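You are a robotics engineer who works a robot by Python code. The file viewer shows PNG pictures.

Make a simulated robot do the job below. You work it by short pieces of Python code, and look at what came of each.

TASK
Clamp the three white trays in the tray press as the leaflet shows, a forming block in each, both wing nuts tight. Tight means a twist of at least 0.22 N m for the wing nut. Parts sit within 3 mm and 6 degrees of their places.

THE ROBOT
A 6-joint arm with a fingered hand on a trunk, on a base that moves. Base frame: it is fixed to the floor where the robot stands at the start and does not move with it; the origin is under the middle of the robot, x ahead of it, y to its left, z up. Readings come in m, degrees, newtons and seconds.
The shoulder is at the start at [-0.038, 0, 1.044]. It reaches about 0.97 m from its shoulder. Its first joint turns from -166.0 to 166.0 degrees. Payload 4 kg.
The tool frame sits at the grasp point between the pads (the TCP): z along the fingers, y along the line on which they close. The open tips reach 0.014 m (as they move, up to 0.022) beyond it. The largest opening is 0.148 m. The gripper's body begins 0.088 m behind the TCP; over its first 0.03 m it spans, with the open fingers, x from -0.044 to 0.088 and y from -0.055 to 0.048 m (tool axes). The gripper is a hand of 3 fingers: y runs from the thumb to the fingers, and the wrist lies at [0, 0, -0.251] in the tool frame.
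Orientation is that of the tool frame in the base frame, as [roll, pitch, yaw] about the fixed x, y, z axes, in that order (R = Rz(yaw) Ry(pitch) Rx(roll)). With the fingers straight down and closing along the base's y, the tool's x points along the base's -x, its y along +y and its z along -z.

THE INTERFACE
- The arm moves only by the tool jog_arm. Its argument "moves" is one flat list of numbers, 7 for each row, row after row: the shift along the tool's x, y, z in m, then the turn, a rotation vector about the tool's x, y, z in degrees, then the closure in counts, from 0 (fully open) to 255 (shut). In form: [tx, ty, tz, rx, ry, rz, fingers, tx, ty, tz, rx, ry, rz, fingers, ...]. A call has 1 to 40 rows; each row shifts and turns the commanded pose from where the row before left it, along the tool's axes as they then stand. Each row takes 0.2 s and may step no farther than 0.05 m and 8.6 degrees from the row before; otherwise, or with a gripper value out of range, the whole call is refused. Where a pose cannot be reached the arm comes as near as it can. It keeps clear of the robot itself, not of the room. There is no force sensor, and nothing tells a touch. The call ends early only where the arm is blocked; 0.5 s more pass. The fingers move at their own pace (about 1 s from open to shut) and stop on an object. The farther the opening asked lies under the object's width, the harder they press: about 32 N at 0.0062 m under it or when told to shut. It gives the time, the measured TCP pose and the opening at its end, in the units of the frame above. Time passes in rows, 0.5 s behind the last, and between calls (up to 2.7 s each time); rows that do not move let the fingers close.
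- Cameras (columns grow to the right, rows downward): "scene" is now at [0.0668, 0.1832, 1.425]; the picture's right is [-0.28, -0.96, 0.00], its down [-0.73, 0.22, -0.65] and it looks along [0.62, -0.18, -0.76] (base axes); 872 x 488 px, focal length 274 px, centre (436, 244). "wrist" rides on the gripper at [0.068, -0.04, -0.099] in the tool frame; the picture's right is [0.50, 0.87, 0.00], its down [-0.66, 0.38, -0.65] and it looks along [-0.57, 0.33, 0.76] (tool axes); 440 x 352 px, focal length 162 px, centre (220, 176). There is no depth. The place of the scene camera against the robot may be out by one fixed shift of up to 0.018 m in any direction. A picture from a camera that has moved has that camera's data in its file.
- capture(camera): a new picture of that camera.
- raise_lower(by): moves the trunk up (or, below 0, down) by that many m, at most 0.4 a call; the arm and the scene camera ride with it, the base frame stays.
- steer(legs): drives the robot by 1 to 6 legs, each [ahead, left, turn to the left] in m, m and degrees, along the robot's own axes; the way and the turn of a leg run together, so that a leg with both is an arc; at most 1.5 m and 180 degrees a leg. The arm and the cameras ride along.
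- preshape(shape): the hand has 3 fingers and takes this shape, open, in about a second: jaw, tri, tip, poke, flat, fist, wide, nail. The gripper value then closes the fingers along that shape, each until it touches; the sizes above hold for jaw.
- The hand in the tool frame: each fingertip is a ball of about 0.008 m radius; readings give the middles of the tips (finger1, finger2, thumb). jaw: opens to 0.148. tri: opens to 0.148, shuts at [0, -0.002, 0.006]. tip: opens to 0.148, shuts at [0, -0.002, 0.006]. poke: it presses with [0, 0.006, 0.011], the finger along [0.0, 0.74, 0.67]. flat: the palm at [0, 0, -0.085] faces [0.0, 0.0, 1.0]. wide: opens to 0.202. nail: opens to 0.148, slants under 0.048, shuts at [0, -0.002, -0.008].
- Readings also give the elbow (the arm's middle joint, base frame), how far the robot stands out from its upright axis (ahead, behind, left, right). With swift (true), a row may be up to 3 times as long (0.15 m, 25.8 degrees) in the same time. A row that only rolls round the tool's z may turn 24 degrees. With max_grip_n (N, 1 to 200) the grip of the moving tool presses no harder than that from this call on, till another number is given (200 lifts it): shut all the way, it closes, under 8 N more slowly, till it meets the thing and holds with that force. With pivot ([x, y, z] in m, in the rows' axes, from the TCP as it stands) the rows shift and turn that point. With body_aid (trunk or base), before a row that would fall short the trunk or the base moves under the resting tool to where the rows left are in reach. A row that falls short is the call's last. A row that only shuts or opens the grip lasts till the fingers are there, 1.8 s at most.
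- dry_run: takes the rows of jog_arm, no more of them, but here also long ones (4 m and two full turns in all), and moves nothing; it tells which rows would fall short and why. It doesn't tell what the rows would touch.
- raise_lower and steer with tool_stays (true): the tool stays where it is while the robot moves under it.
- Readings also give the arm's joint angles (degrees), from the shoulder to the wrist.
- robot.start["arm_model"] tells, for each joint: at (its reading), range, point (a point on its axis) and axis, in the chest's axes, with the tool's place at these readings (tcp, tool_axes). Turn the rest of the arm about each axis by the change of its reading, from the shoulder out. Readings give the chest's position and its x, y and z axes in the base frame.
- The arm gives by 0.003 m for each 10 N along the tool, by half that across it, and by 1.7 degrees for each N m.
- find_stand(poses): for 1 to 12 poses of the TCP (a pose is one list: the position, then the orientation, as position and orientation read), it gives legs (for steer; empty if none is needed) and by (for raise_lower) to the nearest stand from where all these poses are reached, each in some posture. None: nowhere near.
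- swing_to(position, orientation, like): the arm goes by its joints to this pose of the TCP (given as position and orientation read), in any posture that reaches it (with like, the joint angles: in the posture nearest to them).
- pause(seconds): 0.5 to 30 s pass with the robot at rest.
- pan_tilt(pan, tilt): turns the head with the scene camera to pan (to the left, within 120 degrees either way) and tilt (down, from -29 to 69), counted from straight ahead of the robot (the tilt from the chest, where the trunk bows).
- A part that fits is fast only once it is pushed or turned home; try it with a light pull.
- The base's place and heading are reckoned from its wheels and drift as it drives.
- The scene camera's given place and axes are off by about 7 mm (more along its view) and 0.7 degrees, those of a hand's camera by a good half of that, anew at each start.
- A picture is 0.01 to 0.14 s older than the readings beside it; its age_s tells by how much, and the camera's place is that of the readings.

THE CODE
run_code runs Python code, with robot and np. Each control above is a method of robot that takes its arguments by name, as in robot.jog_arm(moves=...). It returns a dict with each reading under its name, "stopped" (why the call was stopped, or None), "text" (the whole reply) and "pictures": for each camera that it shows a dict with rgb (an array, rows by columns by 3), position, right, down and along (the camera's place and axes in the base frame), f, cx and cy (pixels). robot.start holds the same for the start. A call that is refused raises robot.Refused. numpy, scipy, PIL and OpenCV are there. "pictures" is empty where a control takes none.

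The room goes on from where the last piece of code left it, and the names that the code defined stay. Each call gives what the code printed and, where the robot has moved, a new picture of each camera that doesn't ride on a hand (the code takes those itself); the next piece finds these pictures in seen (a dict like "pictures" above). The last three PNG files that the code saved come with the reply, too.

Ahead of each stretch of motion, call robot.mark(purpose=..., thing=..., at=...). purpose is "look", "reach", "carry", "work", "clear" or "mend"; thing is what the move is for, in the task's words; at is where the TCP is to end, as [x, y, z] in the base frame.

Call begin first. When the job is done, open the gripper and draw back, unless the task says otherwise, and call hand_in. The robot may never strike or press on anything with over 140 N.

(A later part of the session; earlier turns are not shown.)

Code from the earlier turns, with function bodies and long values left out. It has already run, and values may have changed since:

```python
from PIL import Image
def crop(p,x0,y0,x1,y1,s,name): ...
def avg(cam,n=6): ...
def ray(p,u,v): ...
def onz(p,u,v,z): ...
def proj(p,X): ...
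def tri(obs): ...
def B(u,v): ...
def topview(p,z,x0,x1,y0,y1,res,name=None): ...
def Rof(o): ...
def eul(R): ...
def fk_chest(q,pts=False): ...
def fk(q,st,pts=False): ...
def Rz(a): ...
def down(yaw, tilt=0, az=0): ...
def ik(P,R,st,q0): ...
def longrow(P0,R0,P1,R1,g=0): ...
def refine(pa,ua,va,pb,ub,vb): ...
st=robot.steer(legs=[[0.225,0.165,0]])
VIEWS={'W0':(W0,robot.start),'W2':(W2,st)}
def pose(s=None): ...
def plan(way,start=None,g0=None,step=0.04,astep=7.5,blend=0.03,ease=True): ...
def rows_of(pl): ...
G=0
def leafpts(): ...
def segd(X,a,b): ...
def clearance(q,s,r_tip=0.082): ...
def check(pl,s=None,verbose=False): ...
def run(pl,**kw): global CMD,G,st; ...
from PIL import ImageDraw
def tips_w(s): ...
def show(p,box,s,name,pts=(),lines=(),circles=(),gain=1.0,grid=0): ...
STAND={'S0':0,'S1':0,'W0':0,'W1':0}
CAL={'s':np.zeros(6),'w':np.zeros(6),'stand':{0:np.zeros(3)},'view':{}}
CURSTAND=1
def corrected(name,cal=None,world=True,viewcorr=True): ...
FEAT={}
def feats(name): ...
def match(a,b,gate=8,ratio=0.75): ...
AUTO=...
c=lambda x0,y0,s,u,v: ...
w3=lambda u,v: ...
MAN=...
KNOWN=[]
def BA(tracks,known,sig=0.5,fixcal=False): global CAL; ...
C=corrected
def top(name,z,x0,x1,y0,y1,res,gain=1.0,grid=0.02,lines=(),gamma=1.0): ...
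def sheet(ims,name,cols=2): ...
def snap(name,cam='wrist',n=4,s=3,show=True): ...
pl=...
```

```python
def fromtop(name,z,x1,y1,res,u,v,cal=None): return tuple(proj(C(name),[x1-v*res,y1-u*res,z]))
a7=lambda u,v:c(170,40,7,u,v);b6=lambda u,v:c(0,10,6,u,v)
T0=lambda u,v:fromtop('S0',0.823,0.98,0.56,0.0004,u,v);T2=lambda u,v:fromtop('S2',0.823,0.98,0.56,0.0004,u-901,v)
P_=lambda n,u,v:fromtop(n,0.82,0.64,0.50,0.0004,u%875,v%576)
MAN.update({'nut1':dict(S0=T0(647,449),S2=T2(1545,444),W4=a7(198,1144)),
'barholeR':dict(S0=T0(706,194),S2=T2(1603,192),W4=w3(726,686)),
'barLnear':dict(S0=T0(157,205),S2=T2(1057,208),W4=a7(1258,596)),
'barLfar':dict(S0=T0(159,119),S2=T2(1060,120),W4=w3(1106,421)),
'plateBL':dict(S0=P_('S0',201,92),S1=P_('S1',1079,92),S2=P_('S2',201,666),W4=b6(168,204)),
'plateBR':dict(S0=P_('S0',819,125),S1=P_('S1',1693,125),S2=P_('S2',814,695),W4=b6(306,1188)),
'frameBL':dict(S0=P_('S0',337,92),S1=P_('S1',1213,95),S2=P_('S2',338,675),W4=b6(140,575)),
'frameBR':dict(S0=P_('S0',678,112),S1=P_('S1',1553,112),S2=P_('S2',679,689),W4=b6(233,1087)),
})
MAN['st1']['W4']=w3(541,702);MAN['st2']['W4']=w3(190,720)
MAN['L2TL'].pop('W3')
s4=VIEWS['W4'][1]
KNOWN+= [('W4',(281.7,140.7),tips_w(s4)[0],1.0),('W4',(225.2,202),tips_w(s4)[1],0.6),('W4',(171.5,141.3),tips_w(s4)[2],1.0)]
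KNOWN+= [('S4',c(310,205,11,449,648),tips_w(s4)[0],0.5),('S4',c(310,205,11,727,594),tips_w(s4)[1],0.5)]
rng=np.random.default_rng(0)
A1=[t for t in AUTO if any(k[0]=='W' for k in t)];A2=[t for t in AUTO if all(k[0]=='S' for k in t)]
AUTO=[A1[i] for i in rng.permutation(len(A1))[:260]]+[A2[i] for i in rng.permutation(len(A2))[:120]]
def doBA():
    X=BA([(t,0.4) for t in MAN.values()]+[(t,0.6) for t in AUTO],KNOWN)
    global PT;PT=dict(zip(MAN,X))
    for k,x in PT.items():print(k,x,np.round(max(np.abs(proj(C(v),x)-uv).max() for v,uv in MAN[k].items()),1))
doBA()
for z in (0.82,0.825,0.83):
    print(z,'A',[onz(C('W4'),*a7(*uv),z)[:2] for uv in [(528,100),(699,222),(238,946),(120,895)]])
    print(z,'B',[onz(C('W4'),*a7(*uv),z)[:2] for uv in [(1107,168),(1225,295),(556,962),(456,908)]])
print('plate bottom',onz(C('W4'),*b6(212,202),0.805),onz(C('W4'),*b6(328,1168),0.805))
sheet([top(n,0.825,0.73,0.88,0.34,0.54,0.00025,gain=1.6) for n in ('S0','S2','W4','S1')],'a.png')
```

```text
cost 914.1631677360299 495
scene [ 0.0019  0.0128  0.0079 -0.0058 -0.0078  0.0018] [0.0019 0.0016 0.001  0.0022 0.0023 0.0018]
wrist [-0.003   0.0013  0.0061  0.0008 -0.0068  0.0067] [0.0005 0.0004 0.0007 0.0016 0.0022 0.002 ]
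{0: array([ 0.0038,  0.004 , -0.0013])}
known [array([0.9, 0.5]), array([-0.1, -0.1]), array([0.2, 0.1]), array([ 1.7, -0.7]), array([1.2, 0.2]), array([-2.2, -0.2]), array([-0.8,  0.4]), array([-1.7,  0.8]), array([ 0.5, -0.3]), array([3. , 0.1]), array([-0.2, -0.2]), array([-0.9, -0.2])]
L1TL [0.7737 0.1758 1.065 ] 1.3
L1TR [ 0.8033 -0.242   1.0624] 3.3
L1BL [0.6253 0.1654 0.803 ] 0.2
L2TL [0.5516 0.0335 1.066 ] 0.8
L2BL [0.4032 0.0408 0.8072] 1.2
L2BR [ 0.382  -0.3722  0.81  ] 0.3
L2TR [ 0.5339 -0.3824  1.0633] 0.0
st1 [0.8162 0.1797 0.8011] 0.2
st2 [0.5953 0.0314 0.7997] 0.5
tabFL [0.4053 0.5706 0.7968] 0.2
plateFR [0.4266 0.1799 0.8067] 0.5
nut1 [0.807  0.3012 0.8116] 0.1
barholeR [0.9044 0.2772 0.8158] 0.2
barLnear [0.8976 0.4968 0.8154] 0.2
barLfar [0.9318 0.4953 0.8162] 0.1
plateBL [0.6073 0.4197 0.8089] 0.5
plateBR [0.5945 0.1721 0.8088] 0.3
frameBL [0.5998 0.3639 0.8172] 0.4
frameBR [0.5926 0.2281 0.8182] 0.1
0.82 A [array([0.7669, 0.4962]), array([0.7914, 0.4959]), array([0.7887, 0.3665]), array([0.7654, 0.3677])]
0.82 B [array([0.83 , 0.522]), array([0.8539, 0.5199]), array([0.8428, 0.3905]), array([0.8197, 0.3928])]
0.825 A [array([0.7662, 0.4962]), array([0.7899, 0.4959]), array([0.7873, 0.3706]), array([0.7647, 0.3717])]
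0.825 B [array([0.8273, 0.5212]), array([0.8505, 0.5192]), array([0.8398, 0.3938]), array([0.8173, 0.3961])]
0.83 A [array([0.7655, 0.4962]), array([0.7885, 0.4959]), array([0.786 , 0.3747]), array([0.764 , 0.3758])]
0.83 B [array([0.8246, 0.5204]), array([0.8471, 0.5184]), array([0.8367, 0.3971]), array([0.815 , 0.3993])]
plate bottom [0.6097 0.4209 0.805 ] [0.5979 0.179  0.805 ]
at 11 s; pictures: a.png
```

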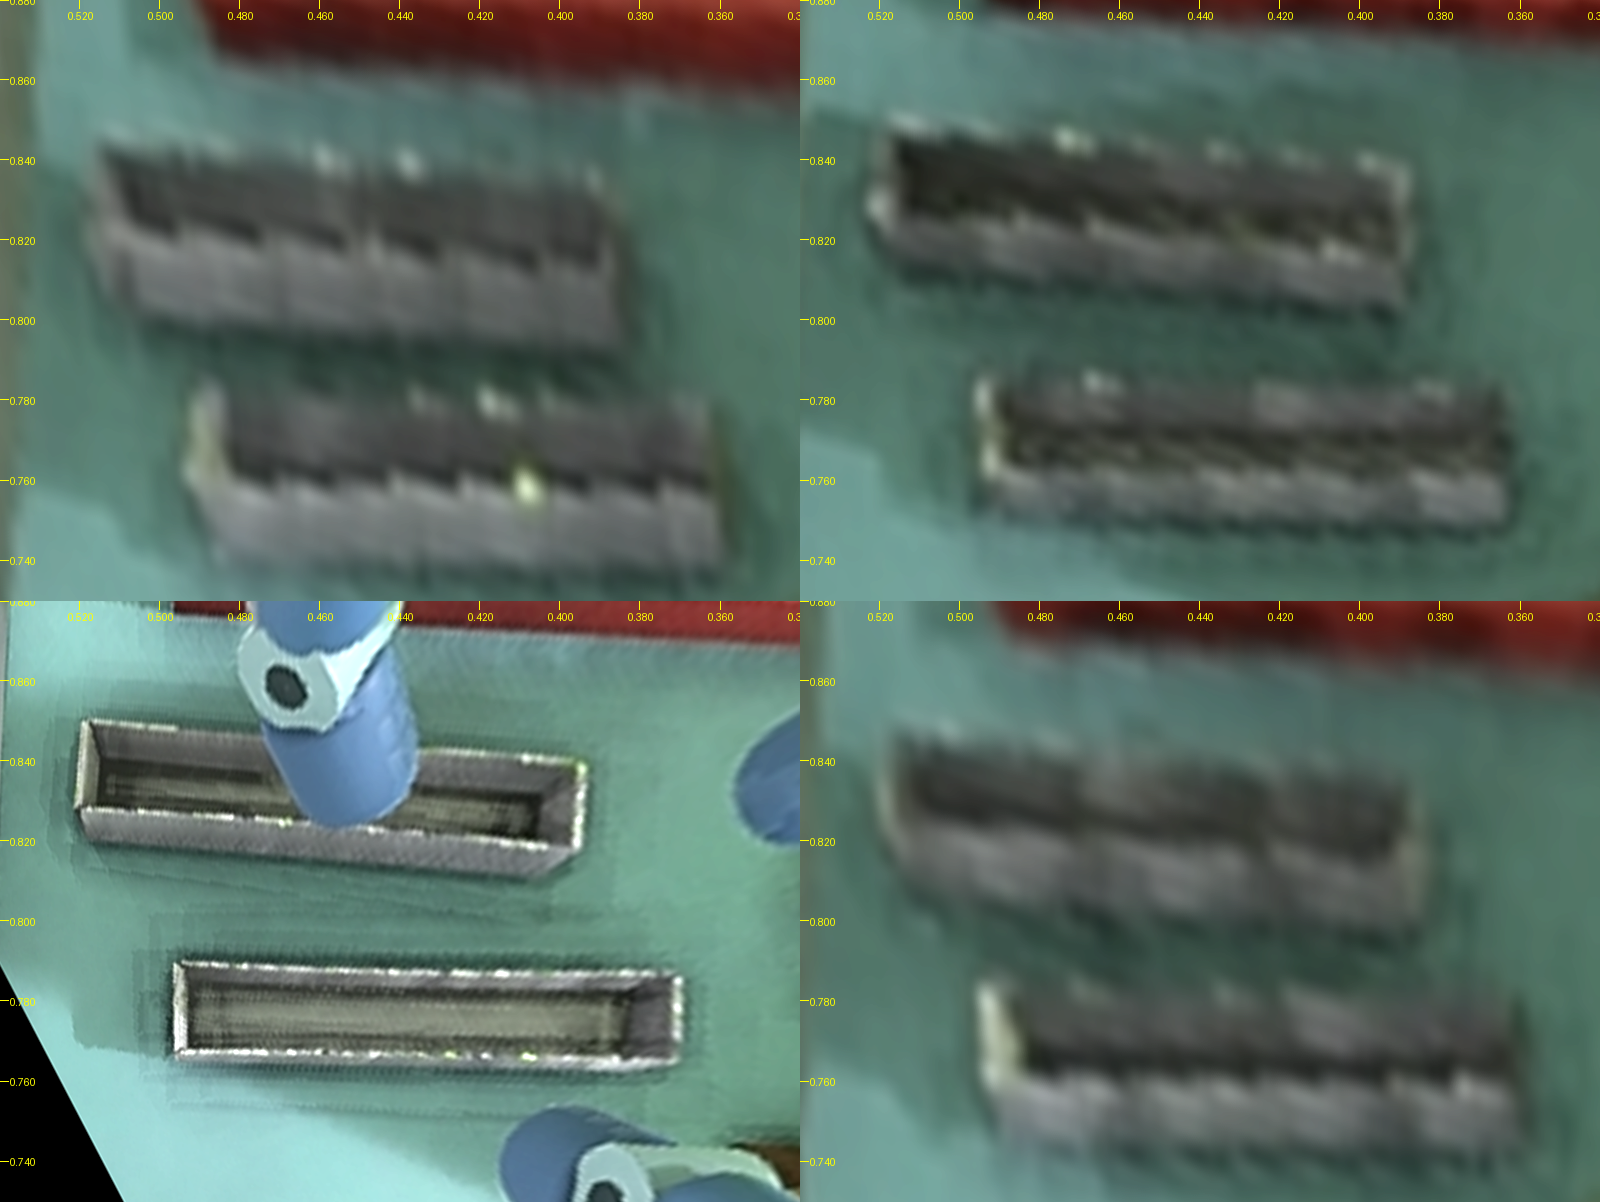

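```python
pl=plan([([0.7855,0.431,0.8215],down(89.1),150)],step=0.025)
run(pl);W5=snap('W5',show=False)
show(C('W5'),(140,30,400,260),5,'a.png',circles=[(t,0.008) for t in tips_w(st)],gain=1.4,grid=10)
sheet([top(n,0.818,0.73,0.88,0.34,0.54,0.00025,gain=1.6) for n in ('W4','W5')],'b.png')
```

```text
t 12.5 pos [0.7845 0.4308 0.8213] ori [179.7, 0.0, 88.9] err mm [-1.  -0.2 -0.2] deg [-0.01 -0.3  -0.2 ] open 0.0616 tips [[0.0341, 0.0185, 0.0061], [-0.0332, 0.0189, 0.0064], [0.0, -0.0397, 0.0066]] q [-24.4, 60.8, 0.0, 71.8, -2.5, 43.6, 27.3]
at 12 s; pictures: scene, a.png, b.png
```

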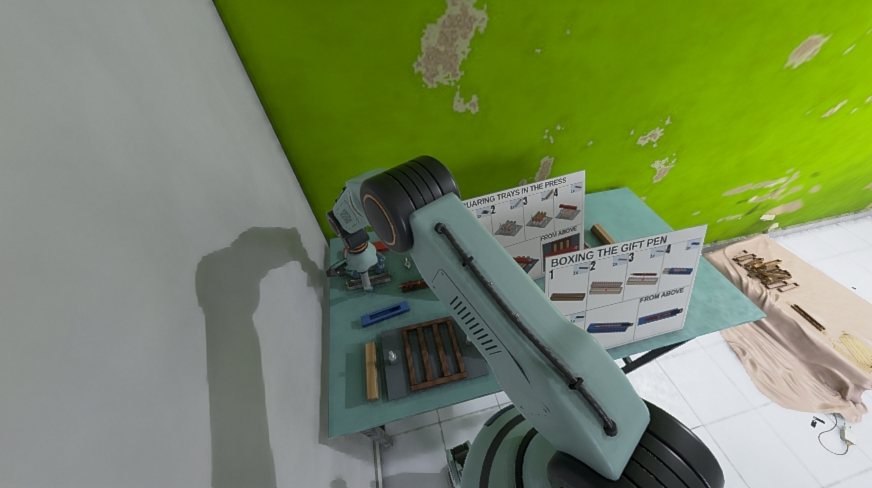

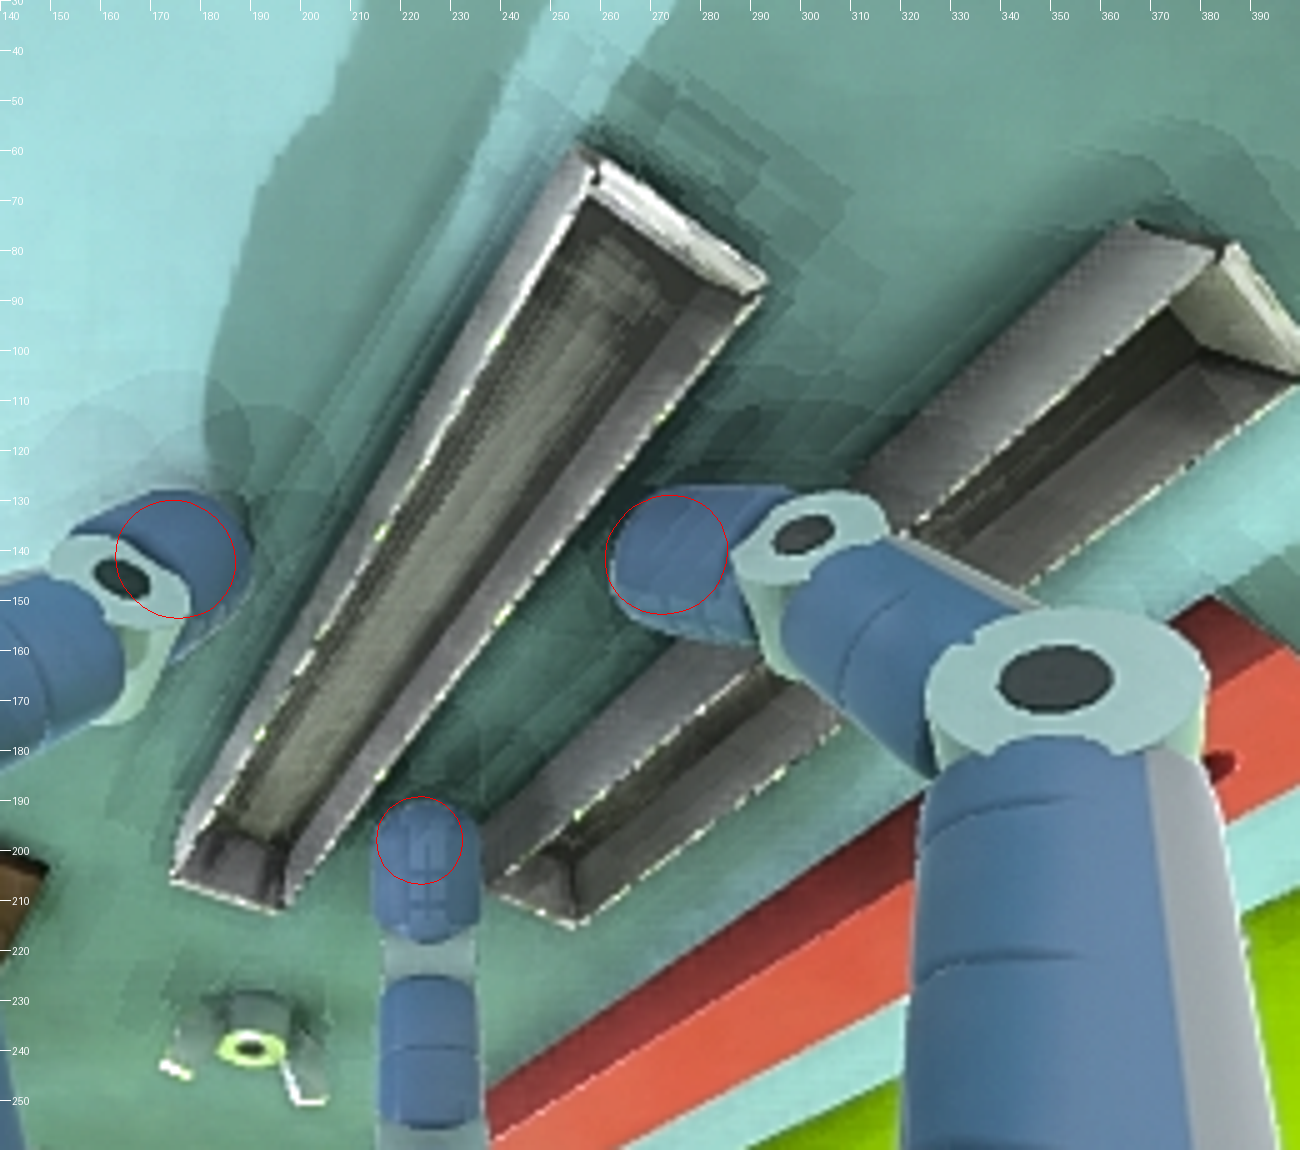

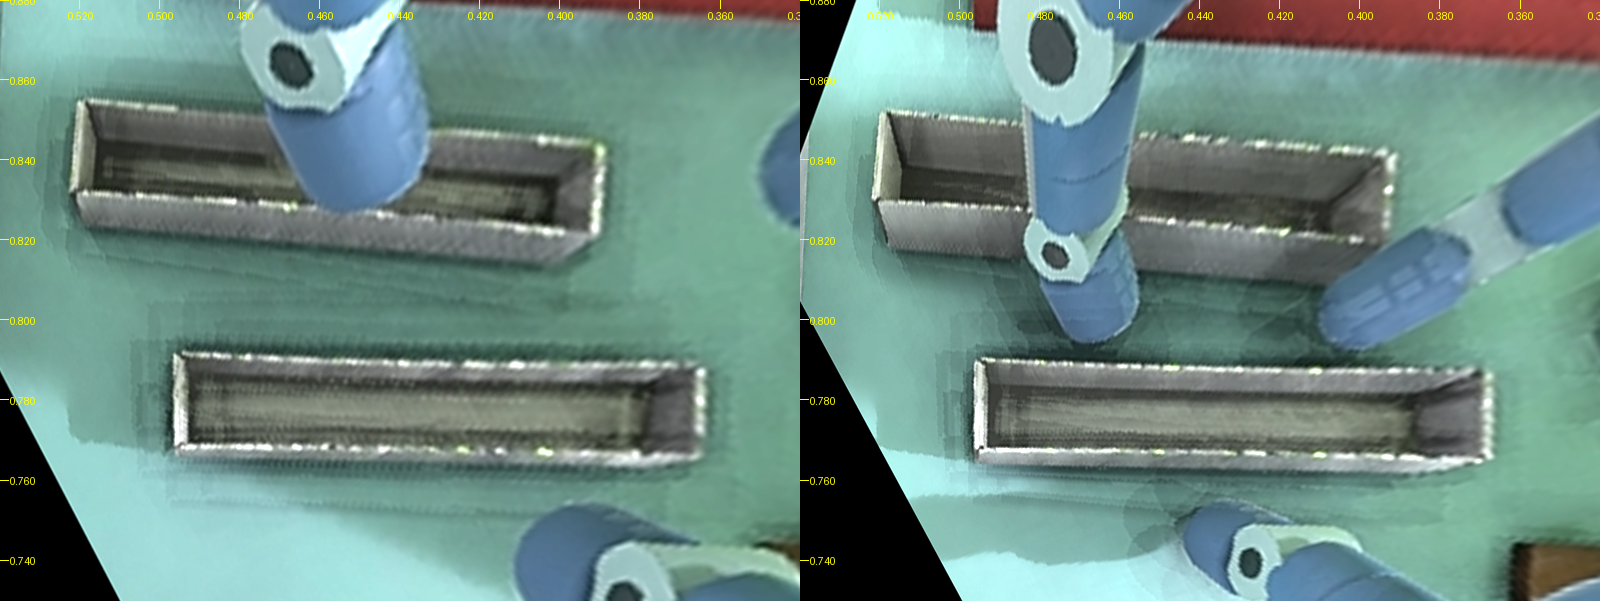

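```python
a5=lambda u,v:c(140,30,5,u,v)
s5=VIEWS['W5'][1]
MAN.update({'A1':dict(W4=a7(534,112),W5=a5(596,172)),'A2':dict(W4=a7(697,224),W5=a5(766,289)),'A3':dict(W4=a7(238,946),W5=a5(284,912)),'A4':dict(W4=a7(120,895),W5=a5(171,880)),
'B1':dict(W4=a7(1107,177),W5=a5(1222,254)),'B3':dict(W4=a7(556,962),W5=a5(576,928)),'B4':dict(W4=a7(456,908),W5=a5(487,893)),'Bbot':dict(W4=a7(1040,163),W5=a5(1133,219)),
'barbot':dict(W4=a7(1210,560),W5=a5(1212,593))})
MAN['nut1']['W5']=a5(250,1048)
for k,uv in (('A1',(975-800,458)),('A2',(978-800,355))): pass
sheet([show(C('W5'),(0,0,440,352),3,None,pts=[PT[k] for k in PT],gain=1.3)],'a.png')
m=match('W4','W5',gate=4,ratio=0.7);print(len(m))
sheet([show(C('W4'),(0,0,440,352),2,None,pts=[tri([(C(v),*uv) for v,uv in t.items()])[0] for t in m],gain=1.3)],'b.png')
```

```text
23
at 12 s; pictures: a.png, b.png
```

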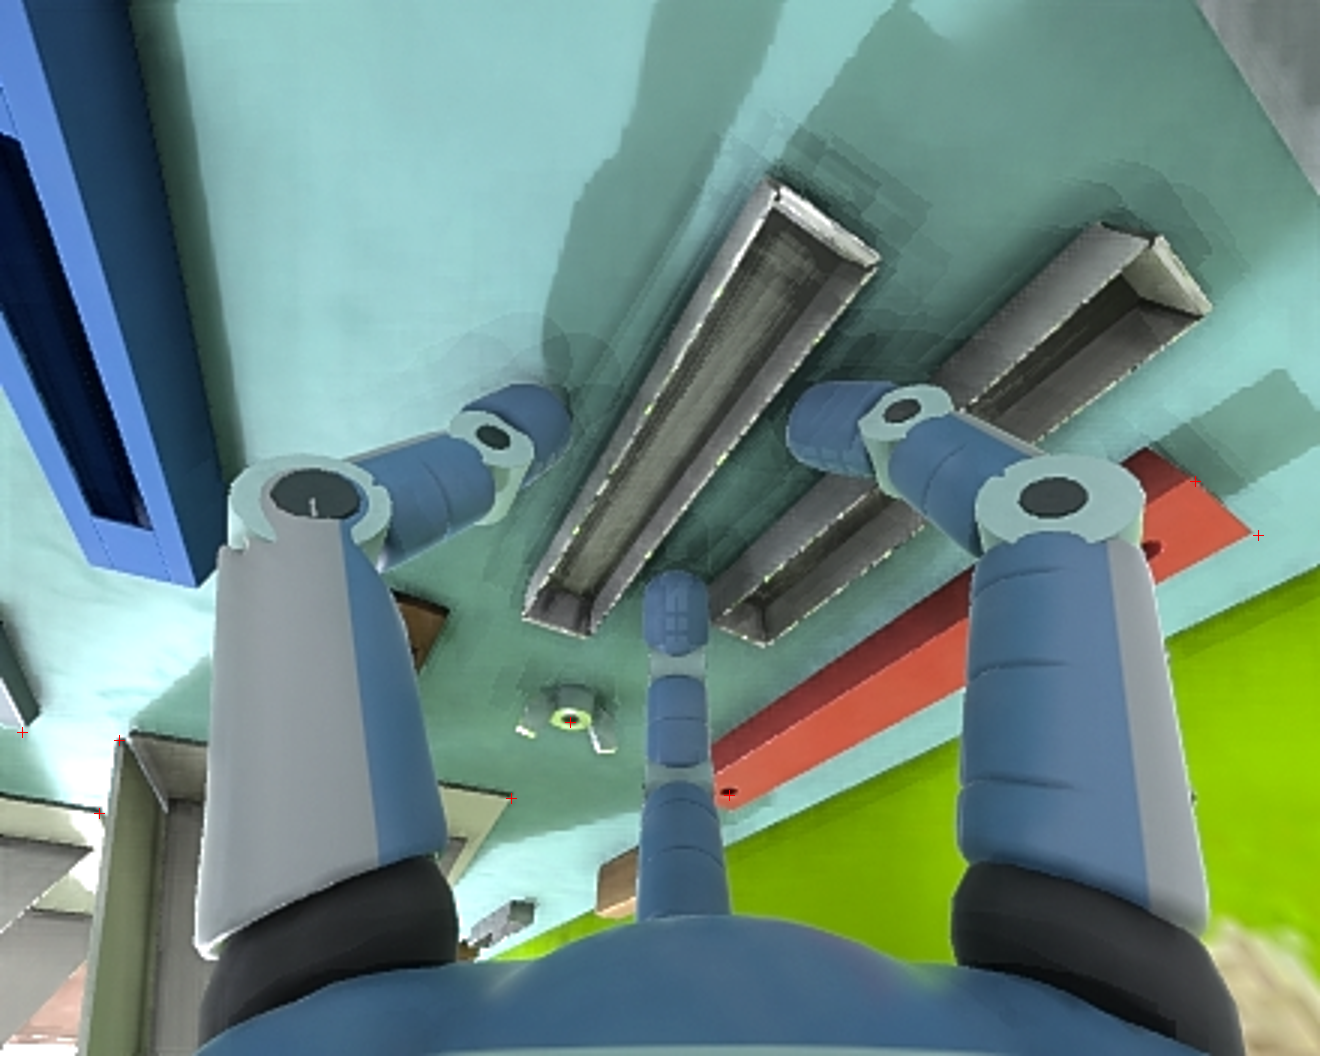

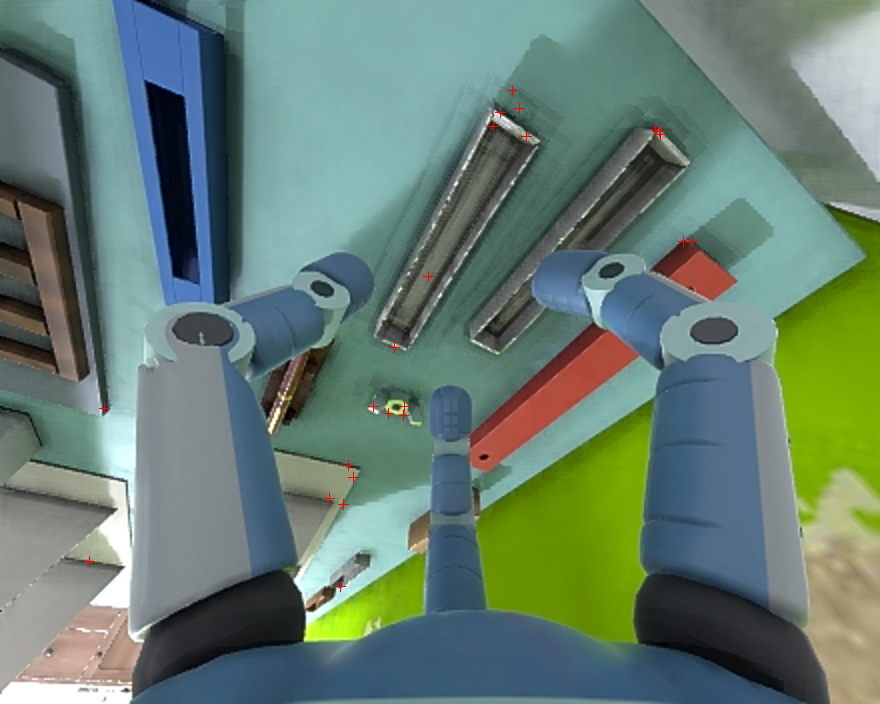

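```python
MAN['st1']['W5']=w3(513,795);MAN['st2']['W5']=w3(101,810);MAN['L1BL']['W5']=w3(119,737);MAN['plateBR']['W5']=w3(23,726)
MAN['barholeR']['W5']=w3(728,791);MAN['barLfar']['W5']=w3(1252,534)
MAN['tabBL']=dict(W4=w3(1299,380),S2=c(300,140,4,120,394),S0=B(230,200),S1=c(250,130,5,165,385))
MAN['blueR']=dict(W4=b6(597,792),W5=w3(140,526))
MAN['nutw']=dict(W4=a7(270,1203),W5=a5(311,1102));MAN['nutw2']=dict(W4=a7(117,1159),W5=a5(176,1070))
KNOWN+= [('W5',a5(680,562),tips_w(s5)[0],1.5),('W5',(225.2,198.3),tips_w(s5)[1],0.6),('W5',a5(180,562),tips_w(s5)[2],1.5)]
doBA();print({k:CAL['view'][k] for k in ('W4','W5')})
print(C('W5')['position'],tips_w(s5))
```

```text
cost 961.9001458537475 532
scene [ 0.0008  0.0124  0.0078 -0.0067 -0.0063  0.0015] [0.0017 0.0015 0.0009 0.0021 0.0021 0.0017]
wrist [-0.0035  0.0013  0.006   0.0015 -0.0054  0.0064] [0.0004 0.0003 0.0006 0.0015 0.0021 0.0018]
{0: array([ 0.0032,  0.004 , -0.0017])}
known [array([1. , 0.5]), array([-0.1, -0.1]), array([0.3, 0.1]), array([ 1.7, -0.6]), array([1.3, 0.3]), array([-2.3, -0.1]), array([-0.5,  0.5]), array([-1.2,  1.1]), array([ 0.9, -0.1]), array([3.7, 0.3]), array([-0.2, -0.3]), array([-0.9, -0.3]), array([-2.4, -1. ]), array([-0.9, -0.1]), array([-0. , -0.2])]
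L1TL [0.7733 0.1758 1.0644] 1.2
L1TR [ 0.8035 -0.2427  1.0617] 3.4
L1BL [0.6247 0.1653 0.8021] 0.2
L2TL [0.5515 0.0335 1.0655] 0.8
L2BL [0.4025 0.0407 0.8068] 1.1
L2BR [ 0.3812 -0.3728  0.8099] 0.2
L2TR [ 0.5335 -0.383   1.063 ] 0.1
st1 [0.8163 0.1797 0.7998] 0.3
st2 [0.5951 0.0309 0.7983] 0.5
tabFL [0.4041 0.5699 0.7973] 0.2
plateFR [0.4258 0.1799 0.8064] 0.5
nut1 [0.8067 0.3009 0.8104] 0.1
barholeR [0.9044 0.2767 0.8144] 0.2
barLnear [0.8992 0.497  0.813 ] 0.2
barLfar [0.9326 0.4952 0.8149] 0.2
plateBL [0.6067 0.4196 0.8082] 0.5
plateBR [0.5939 0.172  0.8074] 0.5
frameBL [0.5993 0.3637 0.8165] 0.4
frameBR [0.5922 0.228  0.8172] 0.1
A1 [0.7684 0.4953 0.8143] 0.4
A2 [0.7934 0.4956 0.8113] 0.0
A3 [0.7907 0.3605 0.8119] 0.2
A4 [0.7656 0.3652 0.8162] 0.2
B1 [0.8335 0.5222 0.8142] 0.4
B3 [0.8462 0.3869 0.8137] 0.2
B4 [0.8207 0.3915 0.8171] 0.3
Bbot [0.8297 0.5218 0.8037] 1.0
barbot [0.9031 0.4975 0.7952] 0.1
tabBL [0.9996 0.5407 0.7993] 0.7
blueR [0.6659 0.3585 0.8194] 1.5
nutw [0.8255 0.3    0.82  ] 0.2
nutw2 [0.7899 0.297  0.8184] 0.1
{'W4': array([ 0.0002,  0.0001,  0.0002,  0.0001, -0.0004,  0.0002]), 'W5': array([ 0.0001,  0.0002,  0.0005, -0.0013,  0.    ,  0.0012])}
[0.7448 0.4954 0.9158] [[0.8037 0.4645 0.8153]
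 [0.8028 0.3972 0.815 ]
 [0.7448 0.4316 0.8145]]
at 12 s; pictures: none, as the robot has not moved
```

```python
def hold(g,n=1,**kw):
    global st,G
    st=robot.jog_arm(moves=[0,0,0,0,0,0,g]*n,**kw);G=g
    print('t',st['clock'],'stopped',st['stopped'],'pos',st['position'],st['orientation'],'open',st['opening'],'tips',st['fingertips'])
pl=plan([([0.7865,0.430,0.8177],down(89.1),150)],start=CMD)
pl[1].append((pl[1][-1][0],pl[1][-1][1],255))
run(pl,max_grip_n=6)
W6=snap('W6',show=False)
show(C('W6'),(140,30,400,260),5,'a.png',circles=[(t,0.008) for t in tips_w(st)],gain=1.4,grid=10)
```

```text
t 14.3 pos [0.7854 0.431  0.8182] ori [179.6, -0.1, 88.9] err mm [-1.1  1.   0.5] deg [ 0.09 -0.4  -0.2 ] open 0.0322 tips [[0.0197, 0.0124, 0.0066], [-0.0177, 0.0116, 0.006], [-0.0001, -0.0258, 0.0059]] q [-24.3, 61.3, 0.0, 71.4, -2.5, 43.5, 27.3]
at 14 s; pictures: scene, a.png
```

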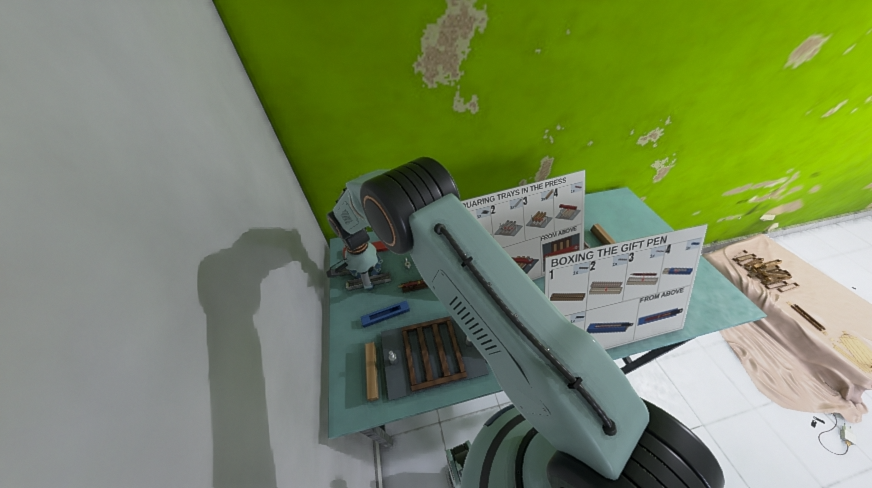

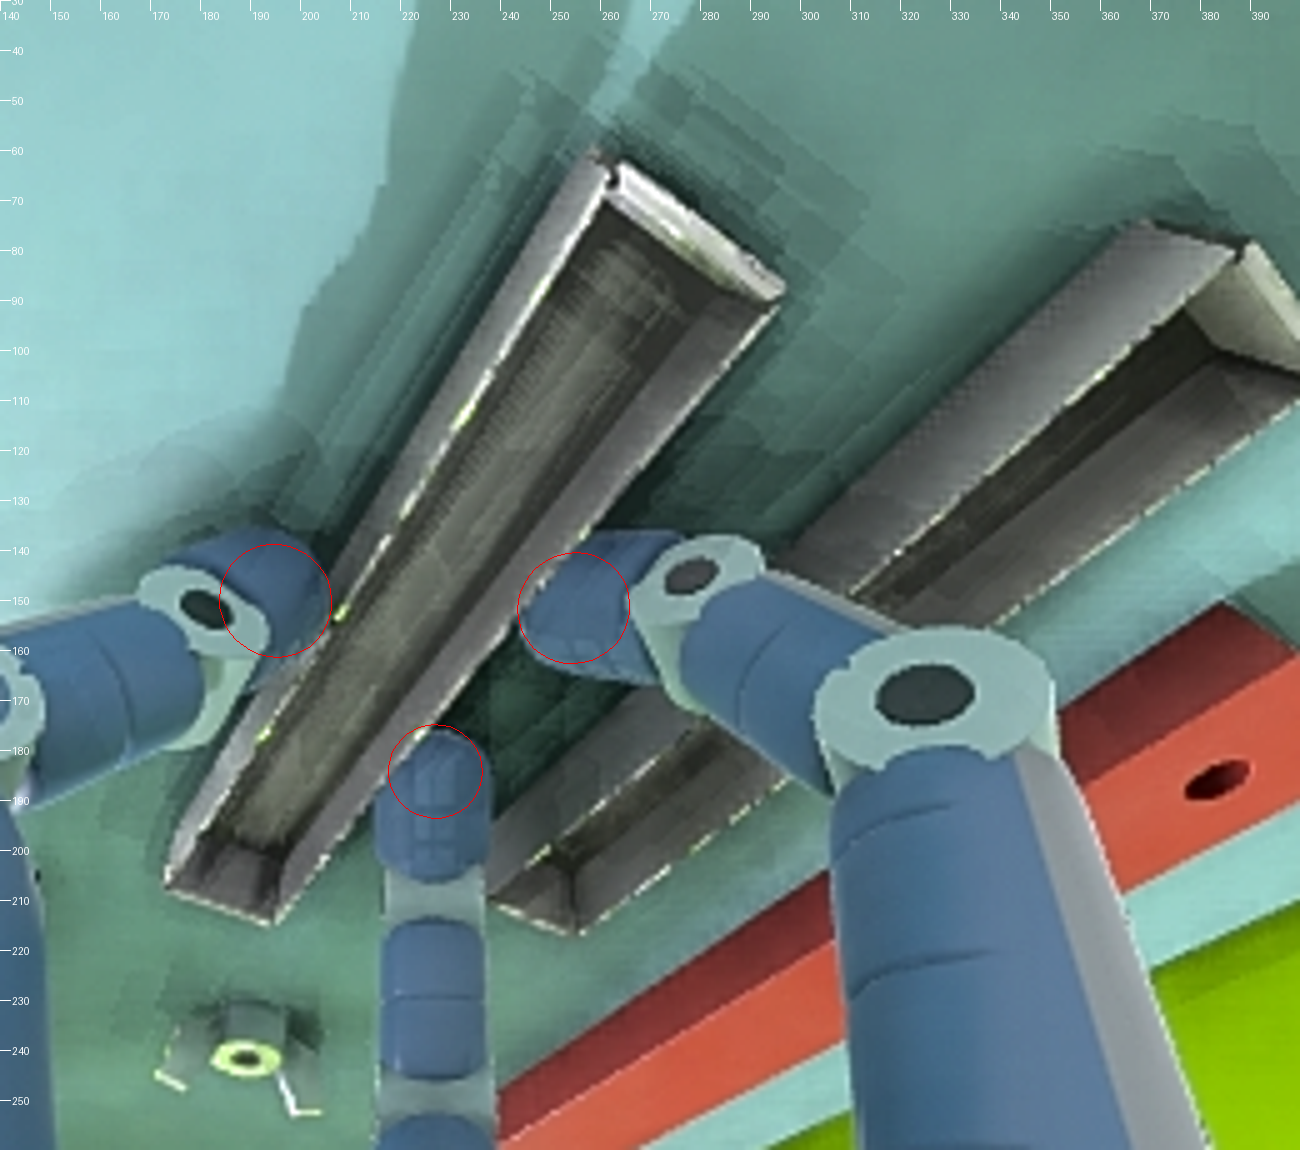

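```python
pl=plan([([0.7855,0.431,0.88],down(89.1),255),([0.72,0.40,0.925],down(112),255),([0.55,0.35,0.925],down(172),255),([0.518,0.347,0.90],down(177),255),([0.518,0.347,0.853],down(177),255)],step=0.035,blend=0.025)
check(pl);print(robot.dry_run(moves=rows_of(pl))['text'])
robot.mark(purpose='carry',thing='first white tray',at=[0.518,0.347,0.83])
run(pl);W7=snap('W7');S7=snap('S7','scene',show=False)
```

```text
rows 17 ik err 0.0 leaflet clearance ('palm', np.float64(0.168), array([0.686, 0.39 , 0.925])) q end [-30.  34.   0. 134. -14.   8. -43.]
every row is in reach
fingertips at the last pose, as now bent (base frame): [[0.5, 0.358, 0.849], [0.538, 0.355, 0.849], [0.518, 0.319, 0.849]]
t 18.1 pos [0.519  0.3452 0.8552] ori [-179.7, -0.3, 177.4] err mm [ 1.  -1.8  2.2] deg [-0.28  0.31  0.4 ] open 0.0 tips [[0.0057, 0.0034, 0.0076], [-0.0054, 0.0036, 0.0073], [0.0, -0.0073, 0.0065]] q [-29.9, 34.2, 0.0, 133.7, -13.5, 9.1, -44.0]
at 18 s; pictures: scene, W7.png
```

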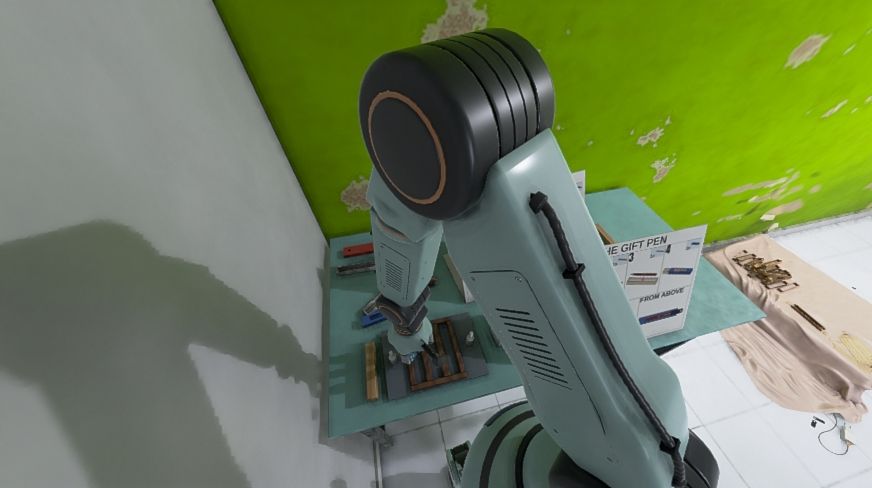

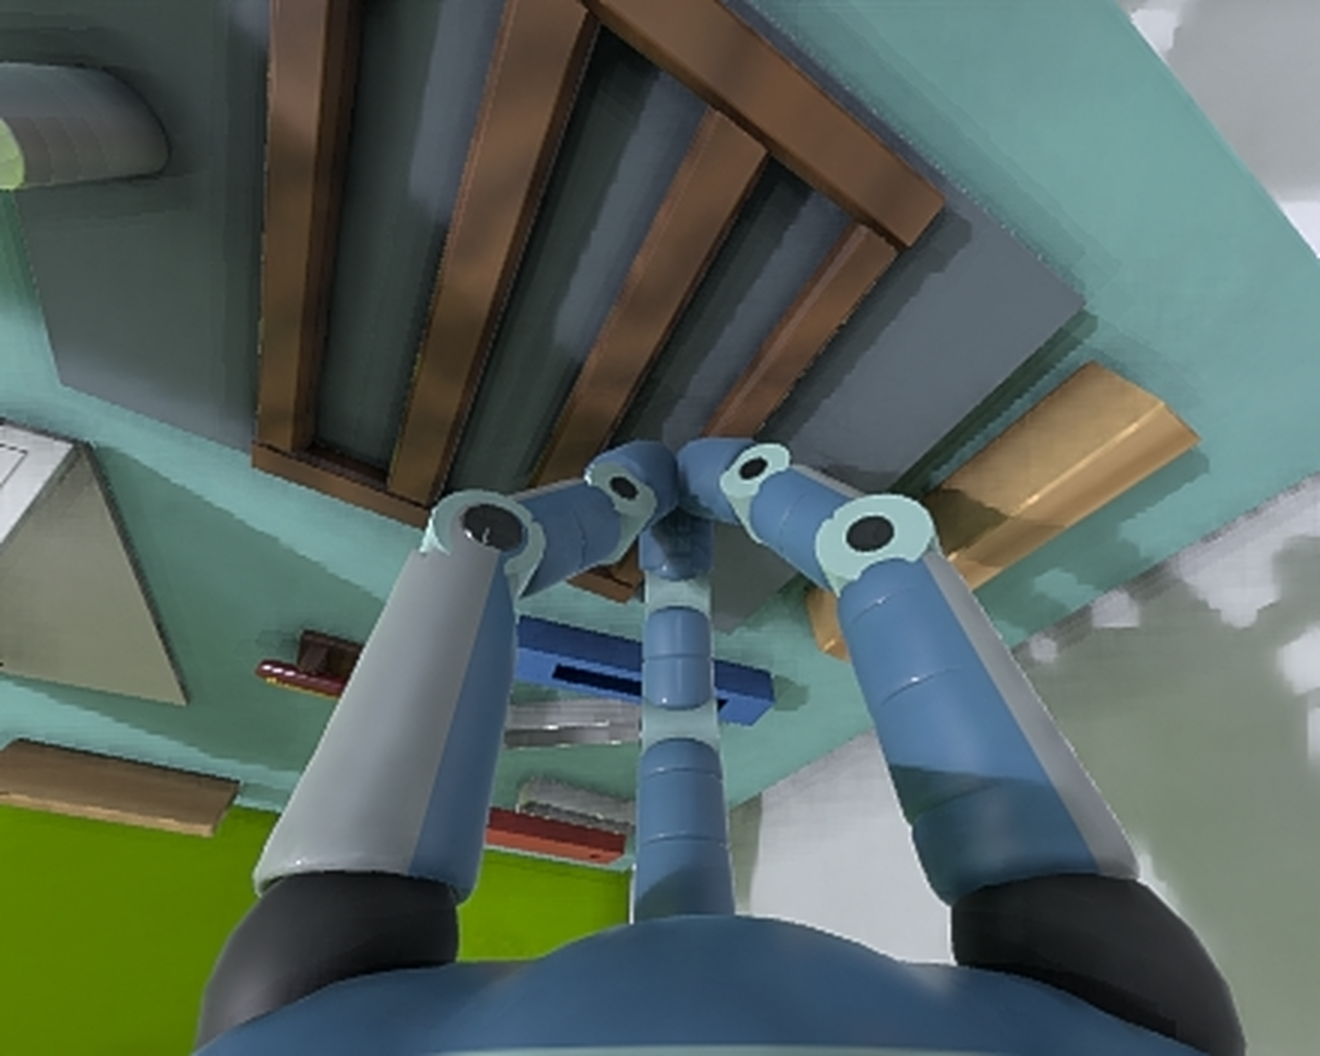

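```python
show(C('W7'),(150,190,270,300),10,'a.png',gain=1.4,grid=10)
show(C('S7'),(320,220,460,350),9,'b.png',gain=1.6,grid=10)
for uv in [(505,735),(640,735),(510,705),(638,703)]: print(onz(C('W7'),*w3(*uv),0.80),onz(C('W7'),*w3(*uv),0.82))
```

```text
[0.7663 0.3584 0.8   ] [0.7245 0.3521 0.82  ]
[0.727  0.4345 0.8   ] [0.6904 0.418  0.82  ]
[0.7292 0.3513 0.8   ] [0.6924 0.3459 0.82  ]
[0.6928 0.417  0.8   ] [0.6608 0.4028 0.82  ]
at 18 s; pictures: a.png, b.png
```

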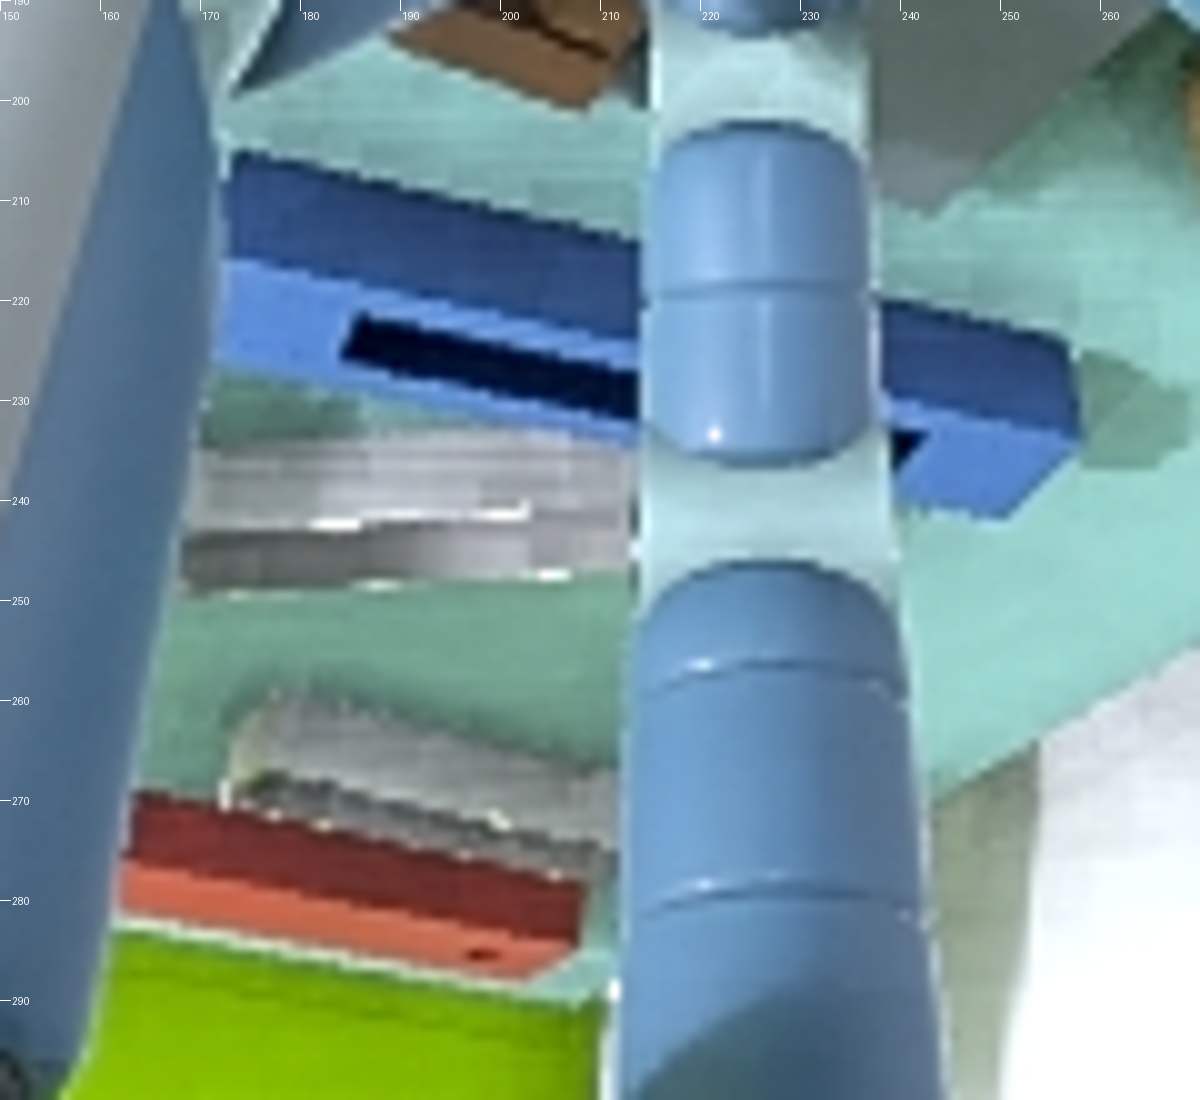

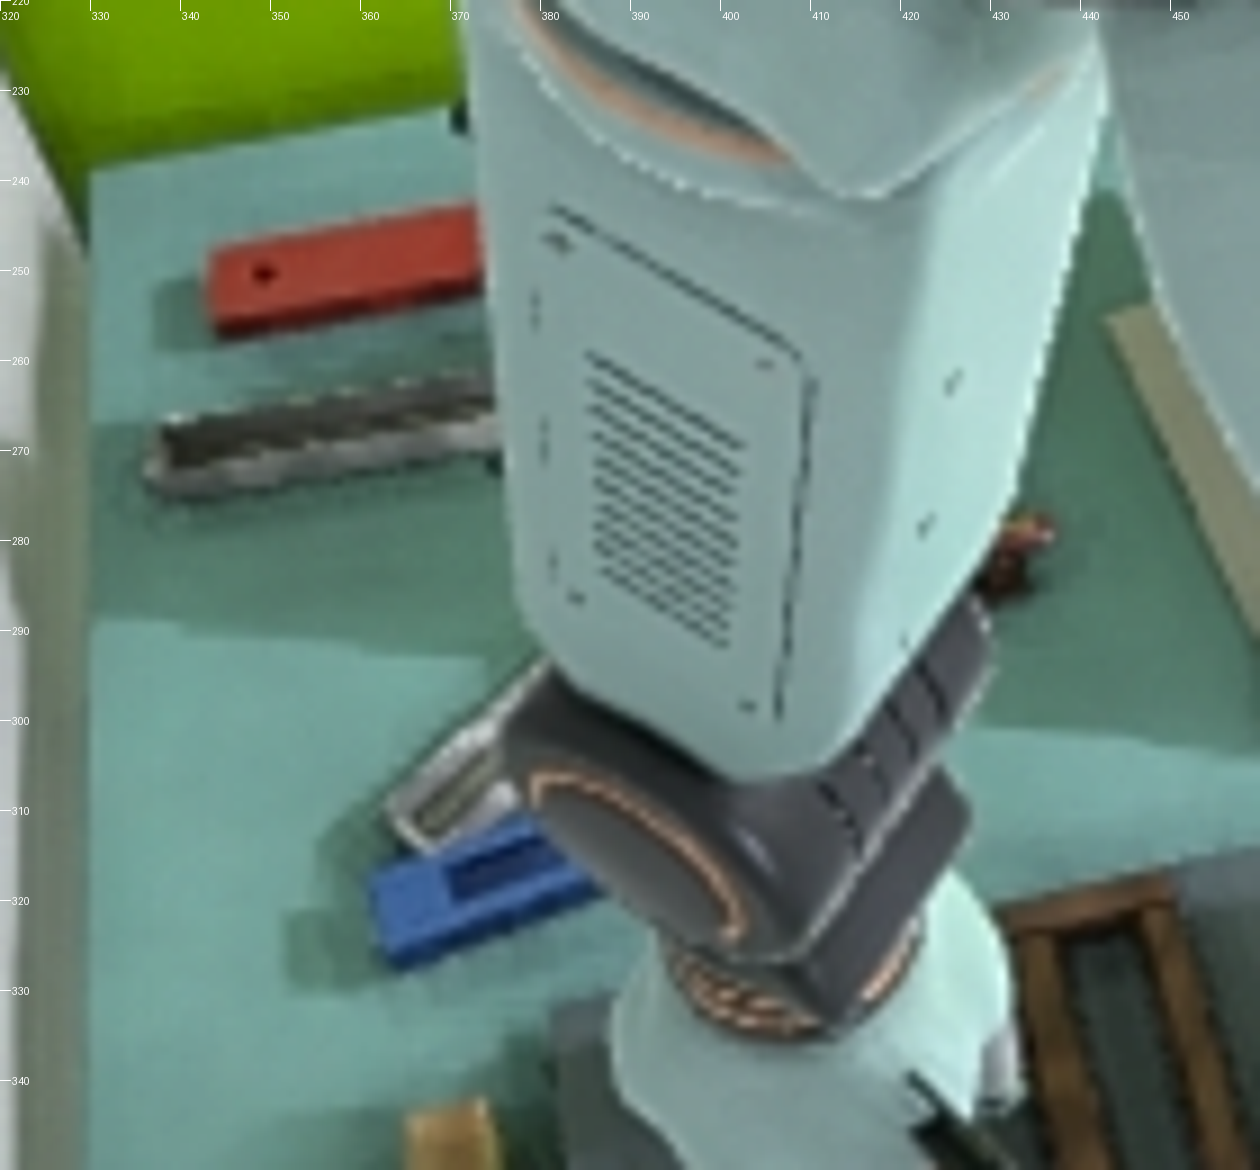

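```python
show(C('W7'),(0,0,220,210),6,'a.png',gain=1.5,grid=10,pts=[PT[k] for k in PT])
show(C('W7'),(190,0,410,230),6,'b.png',gain=1.5,grid=10,pts=[PT[k] for k in PT])
show(C('W6'),(170,120,290,215),11,'c.png',gain=1.6,grid=10)
```

```text
at 18 s; pictures: a.png, b.png, c.png
```

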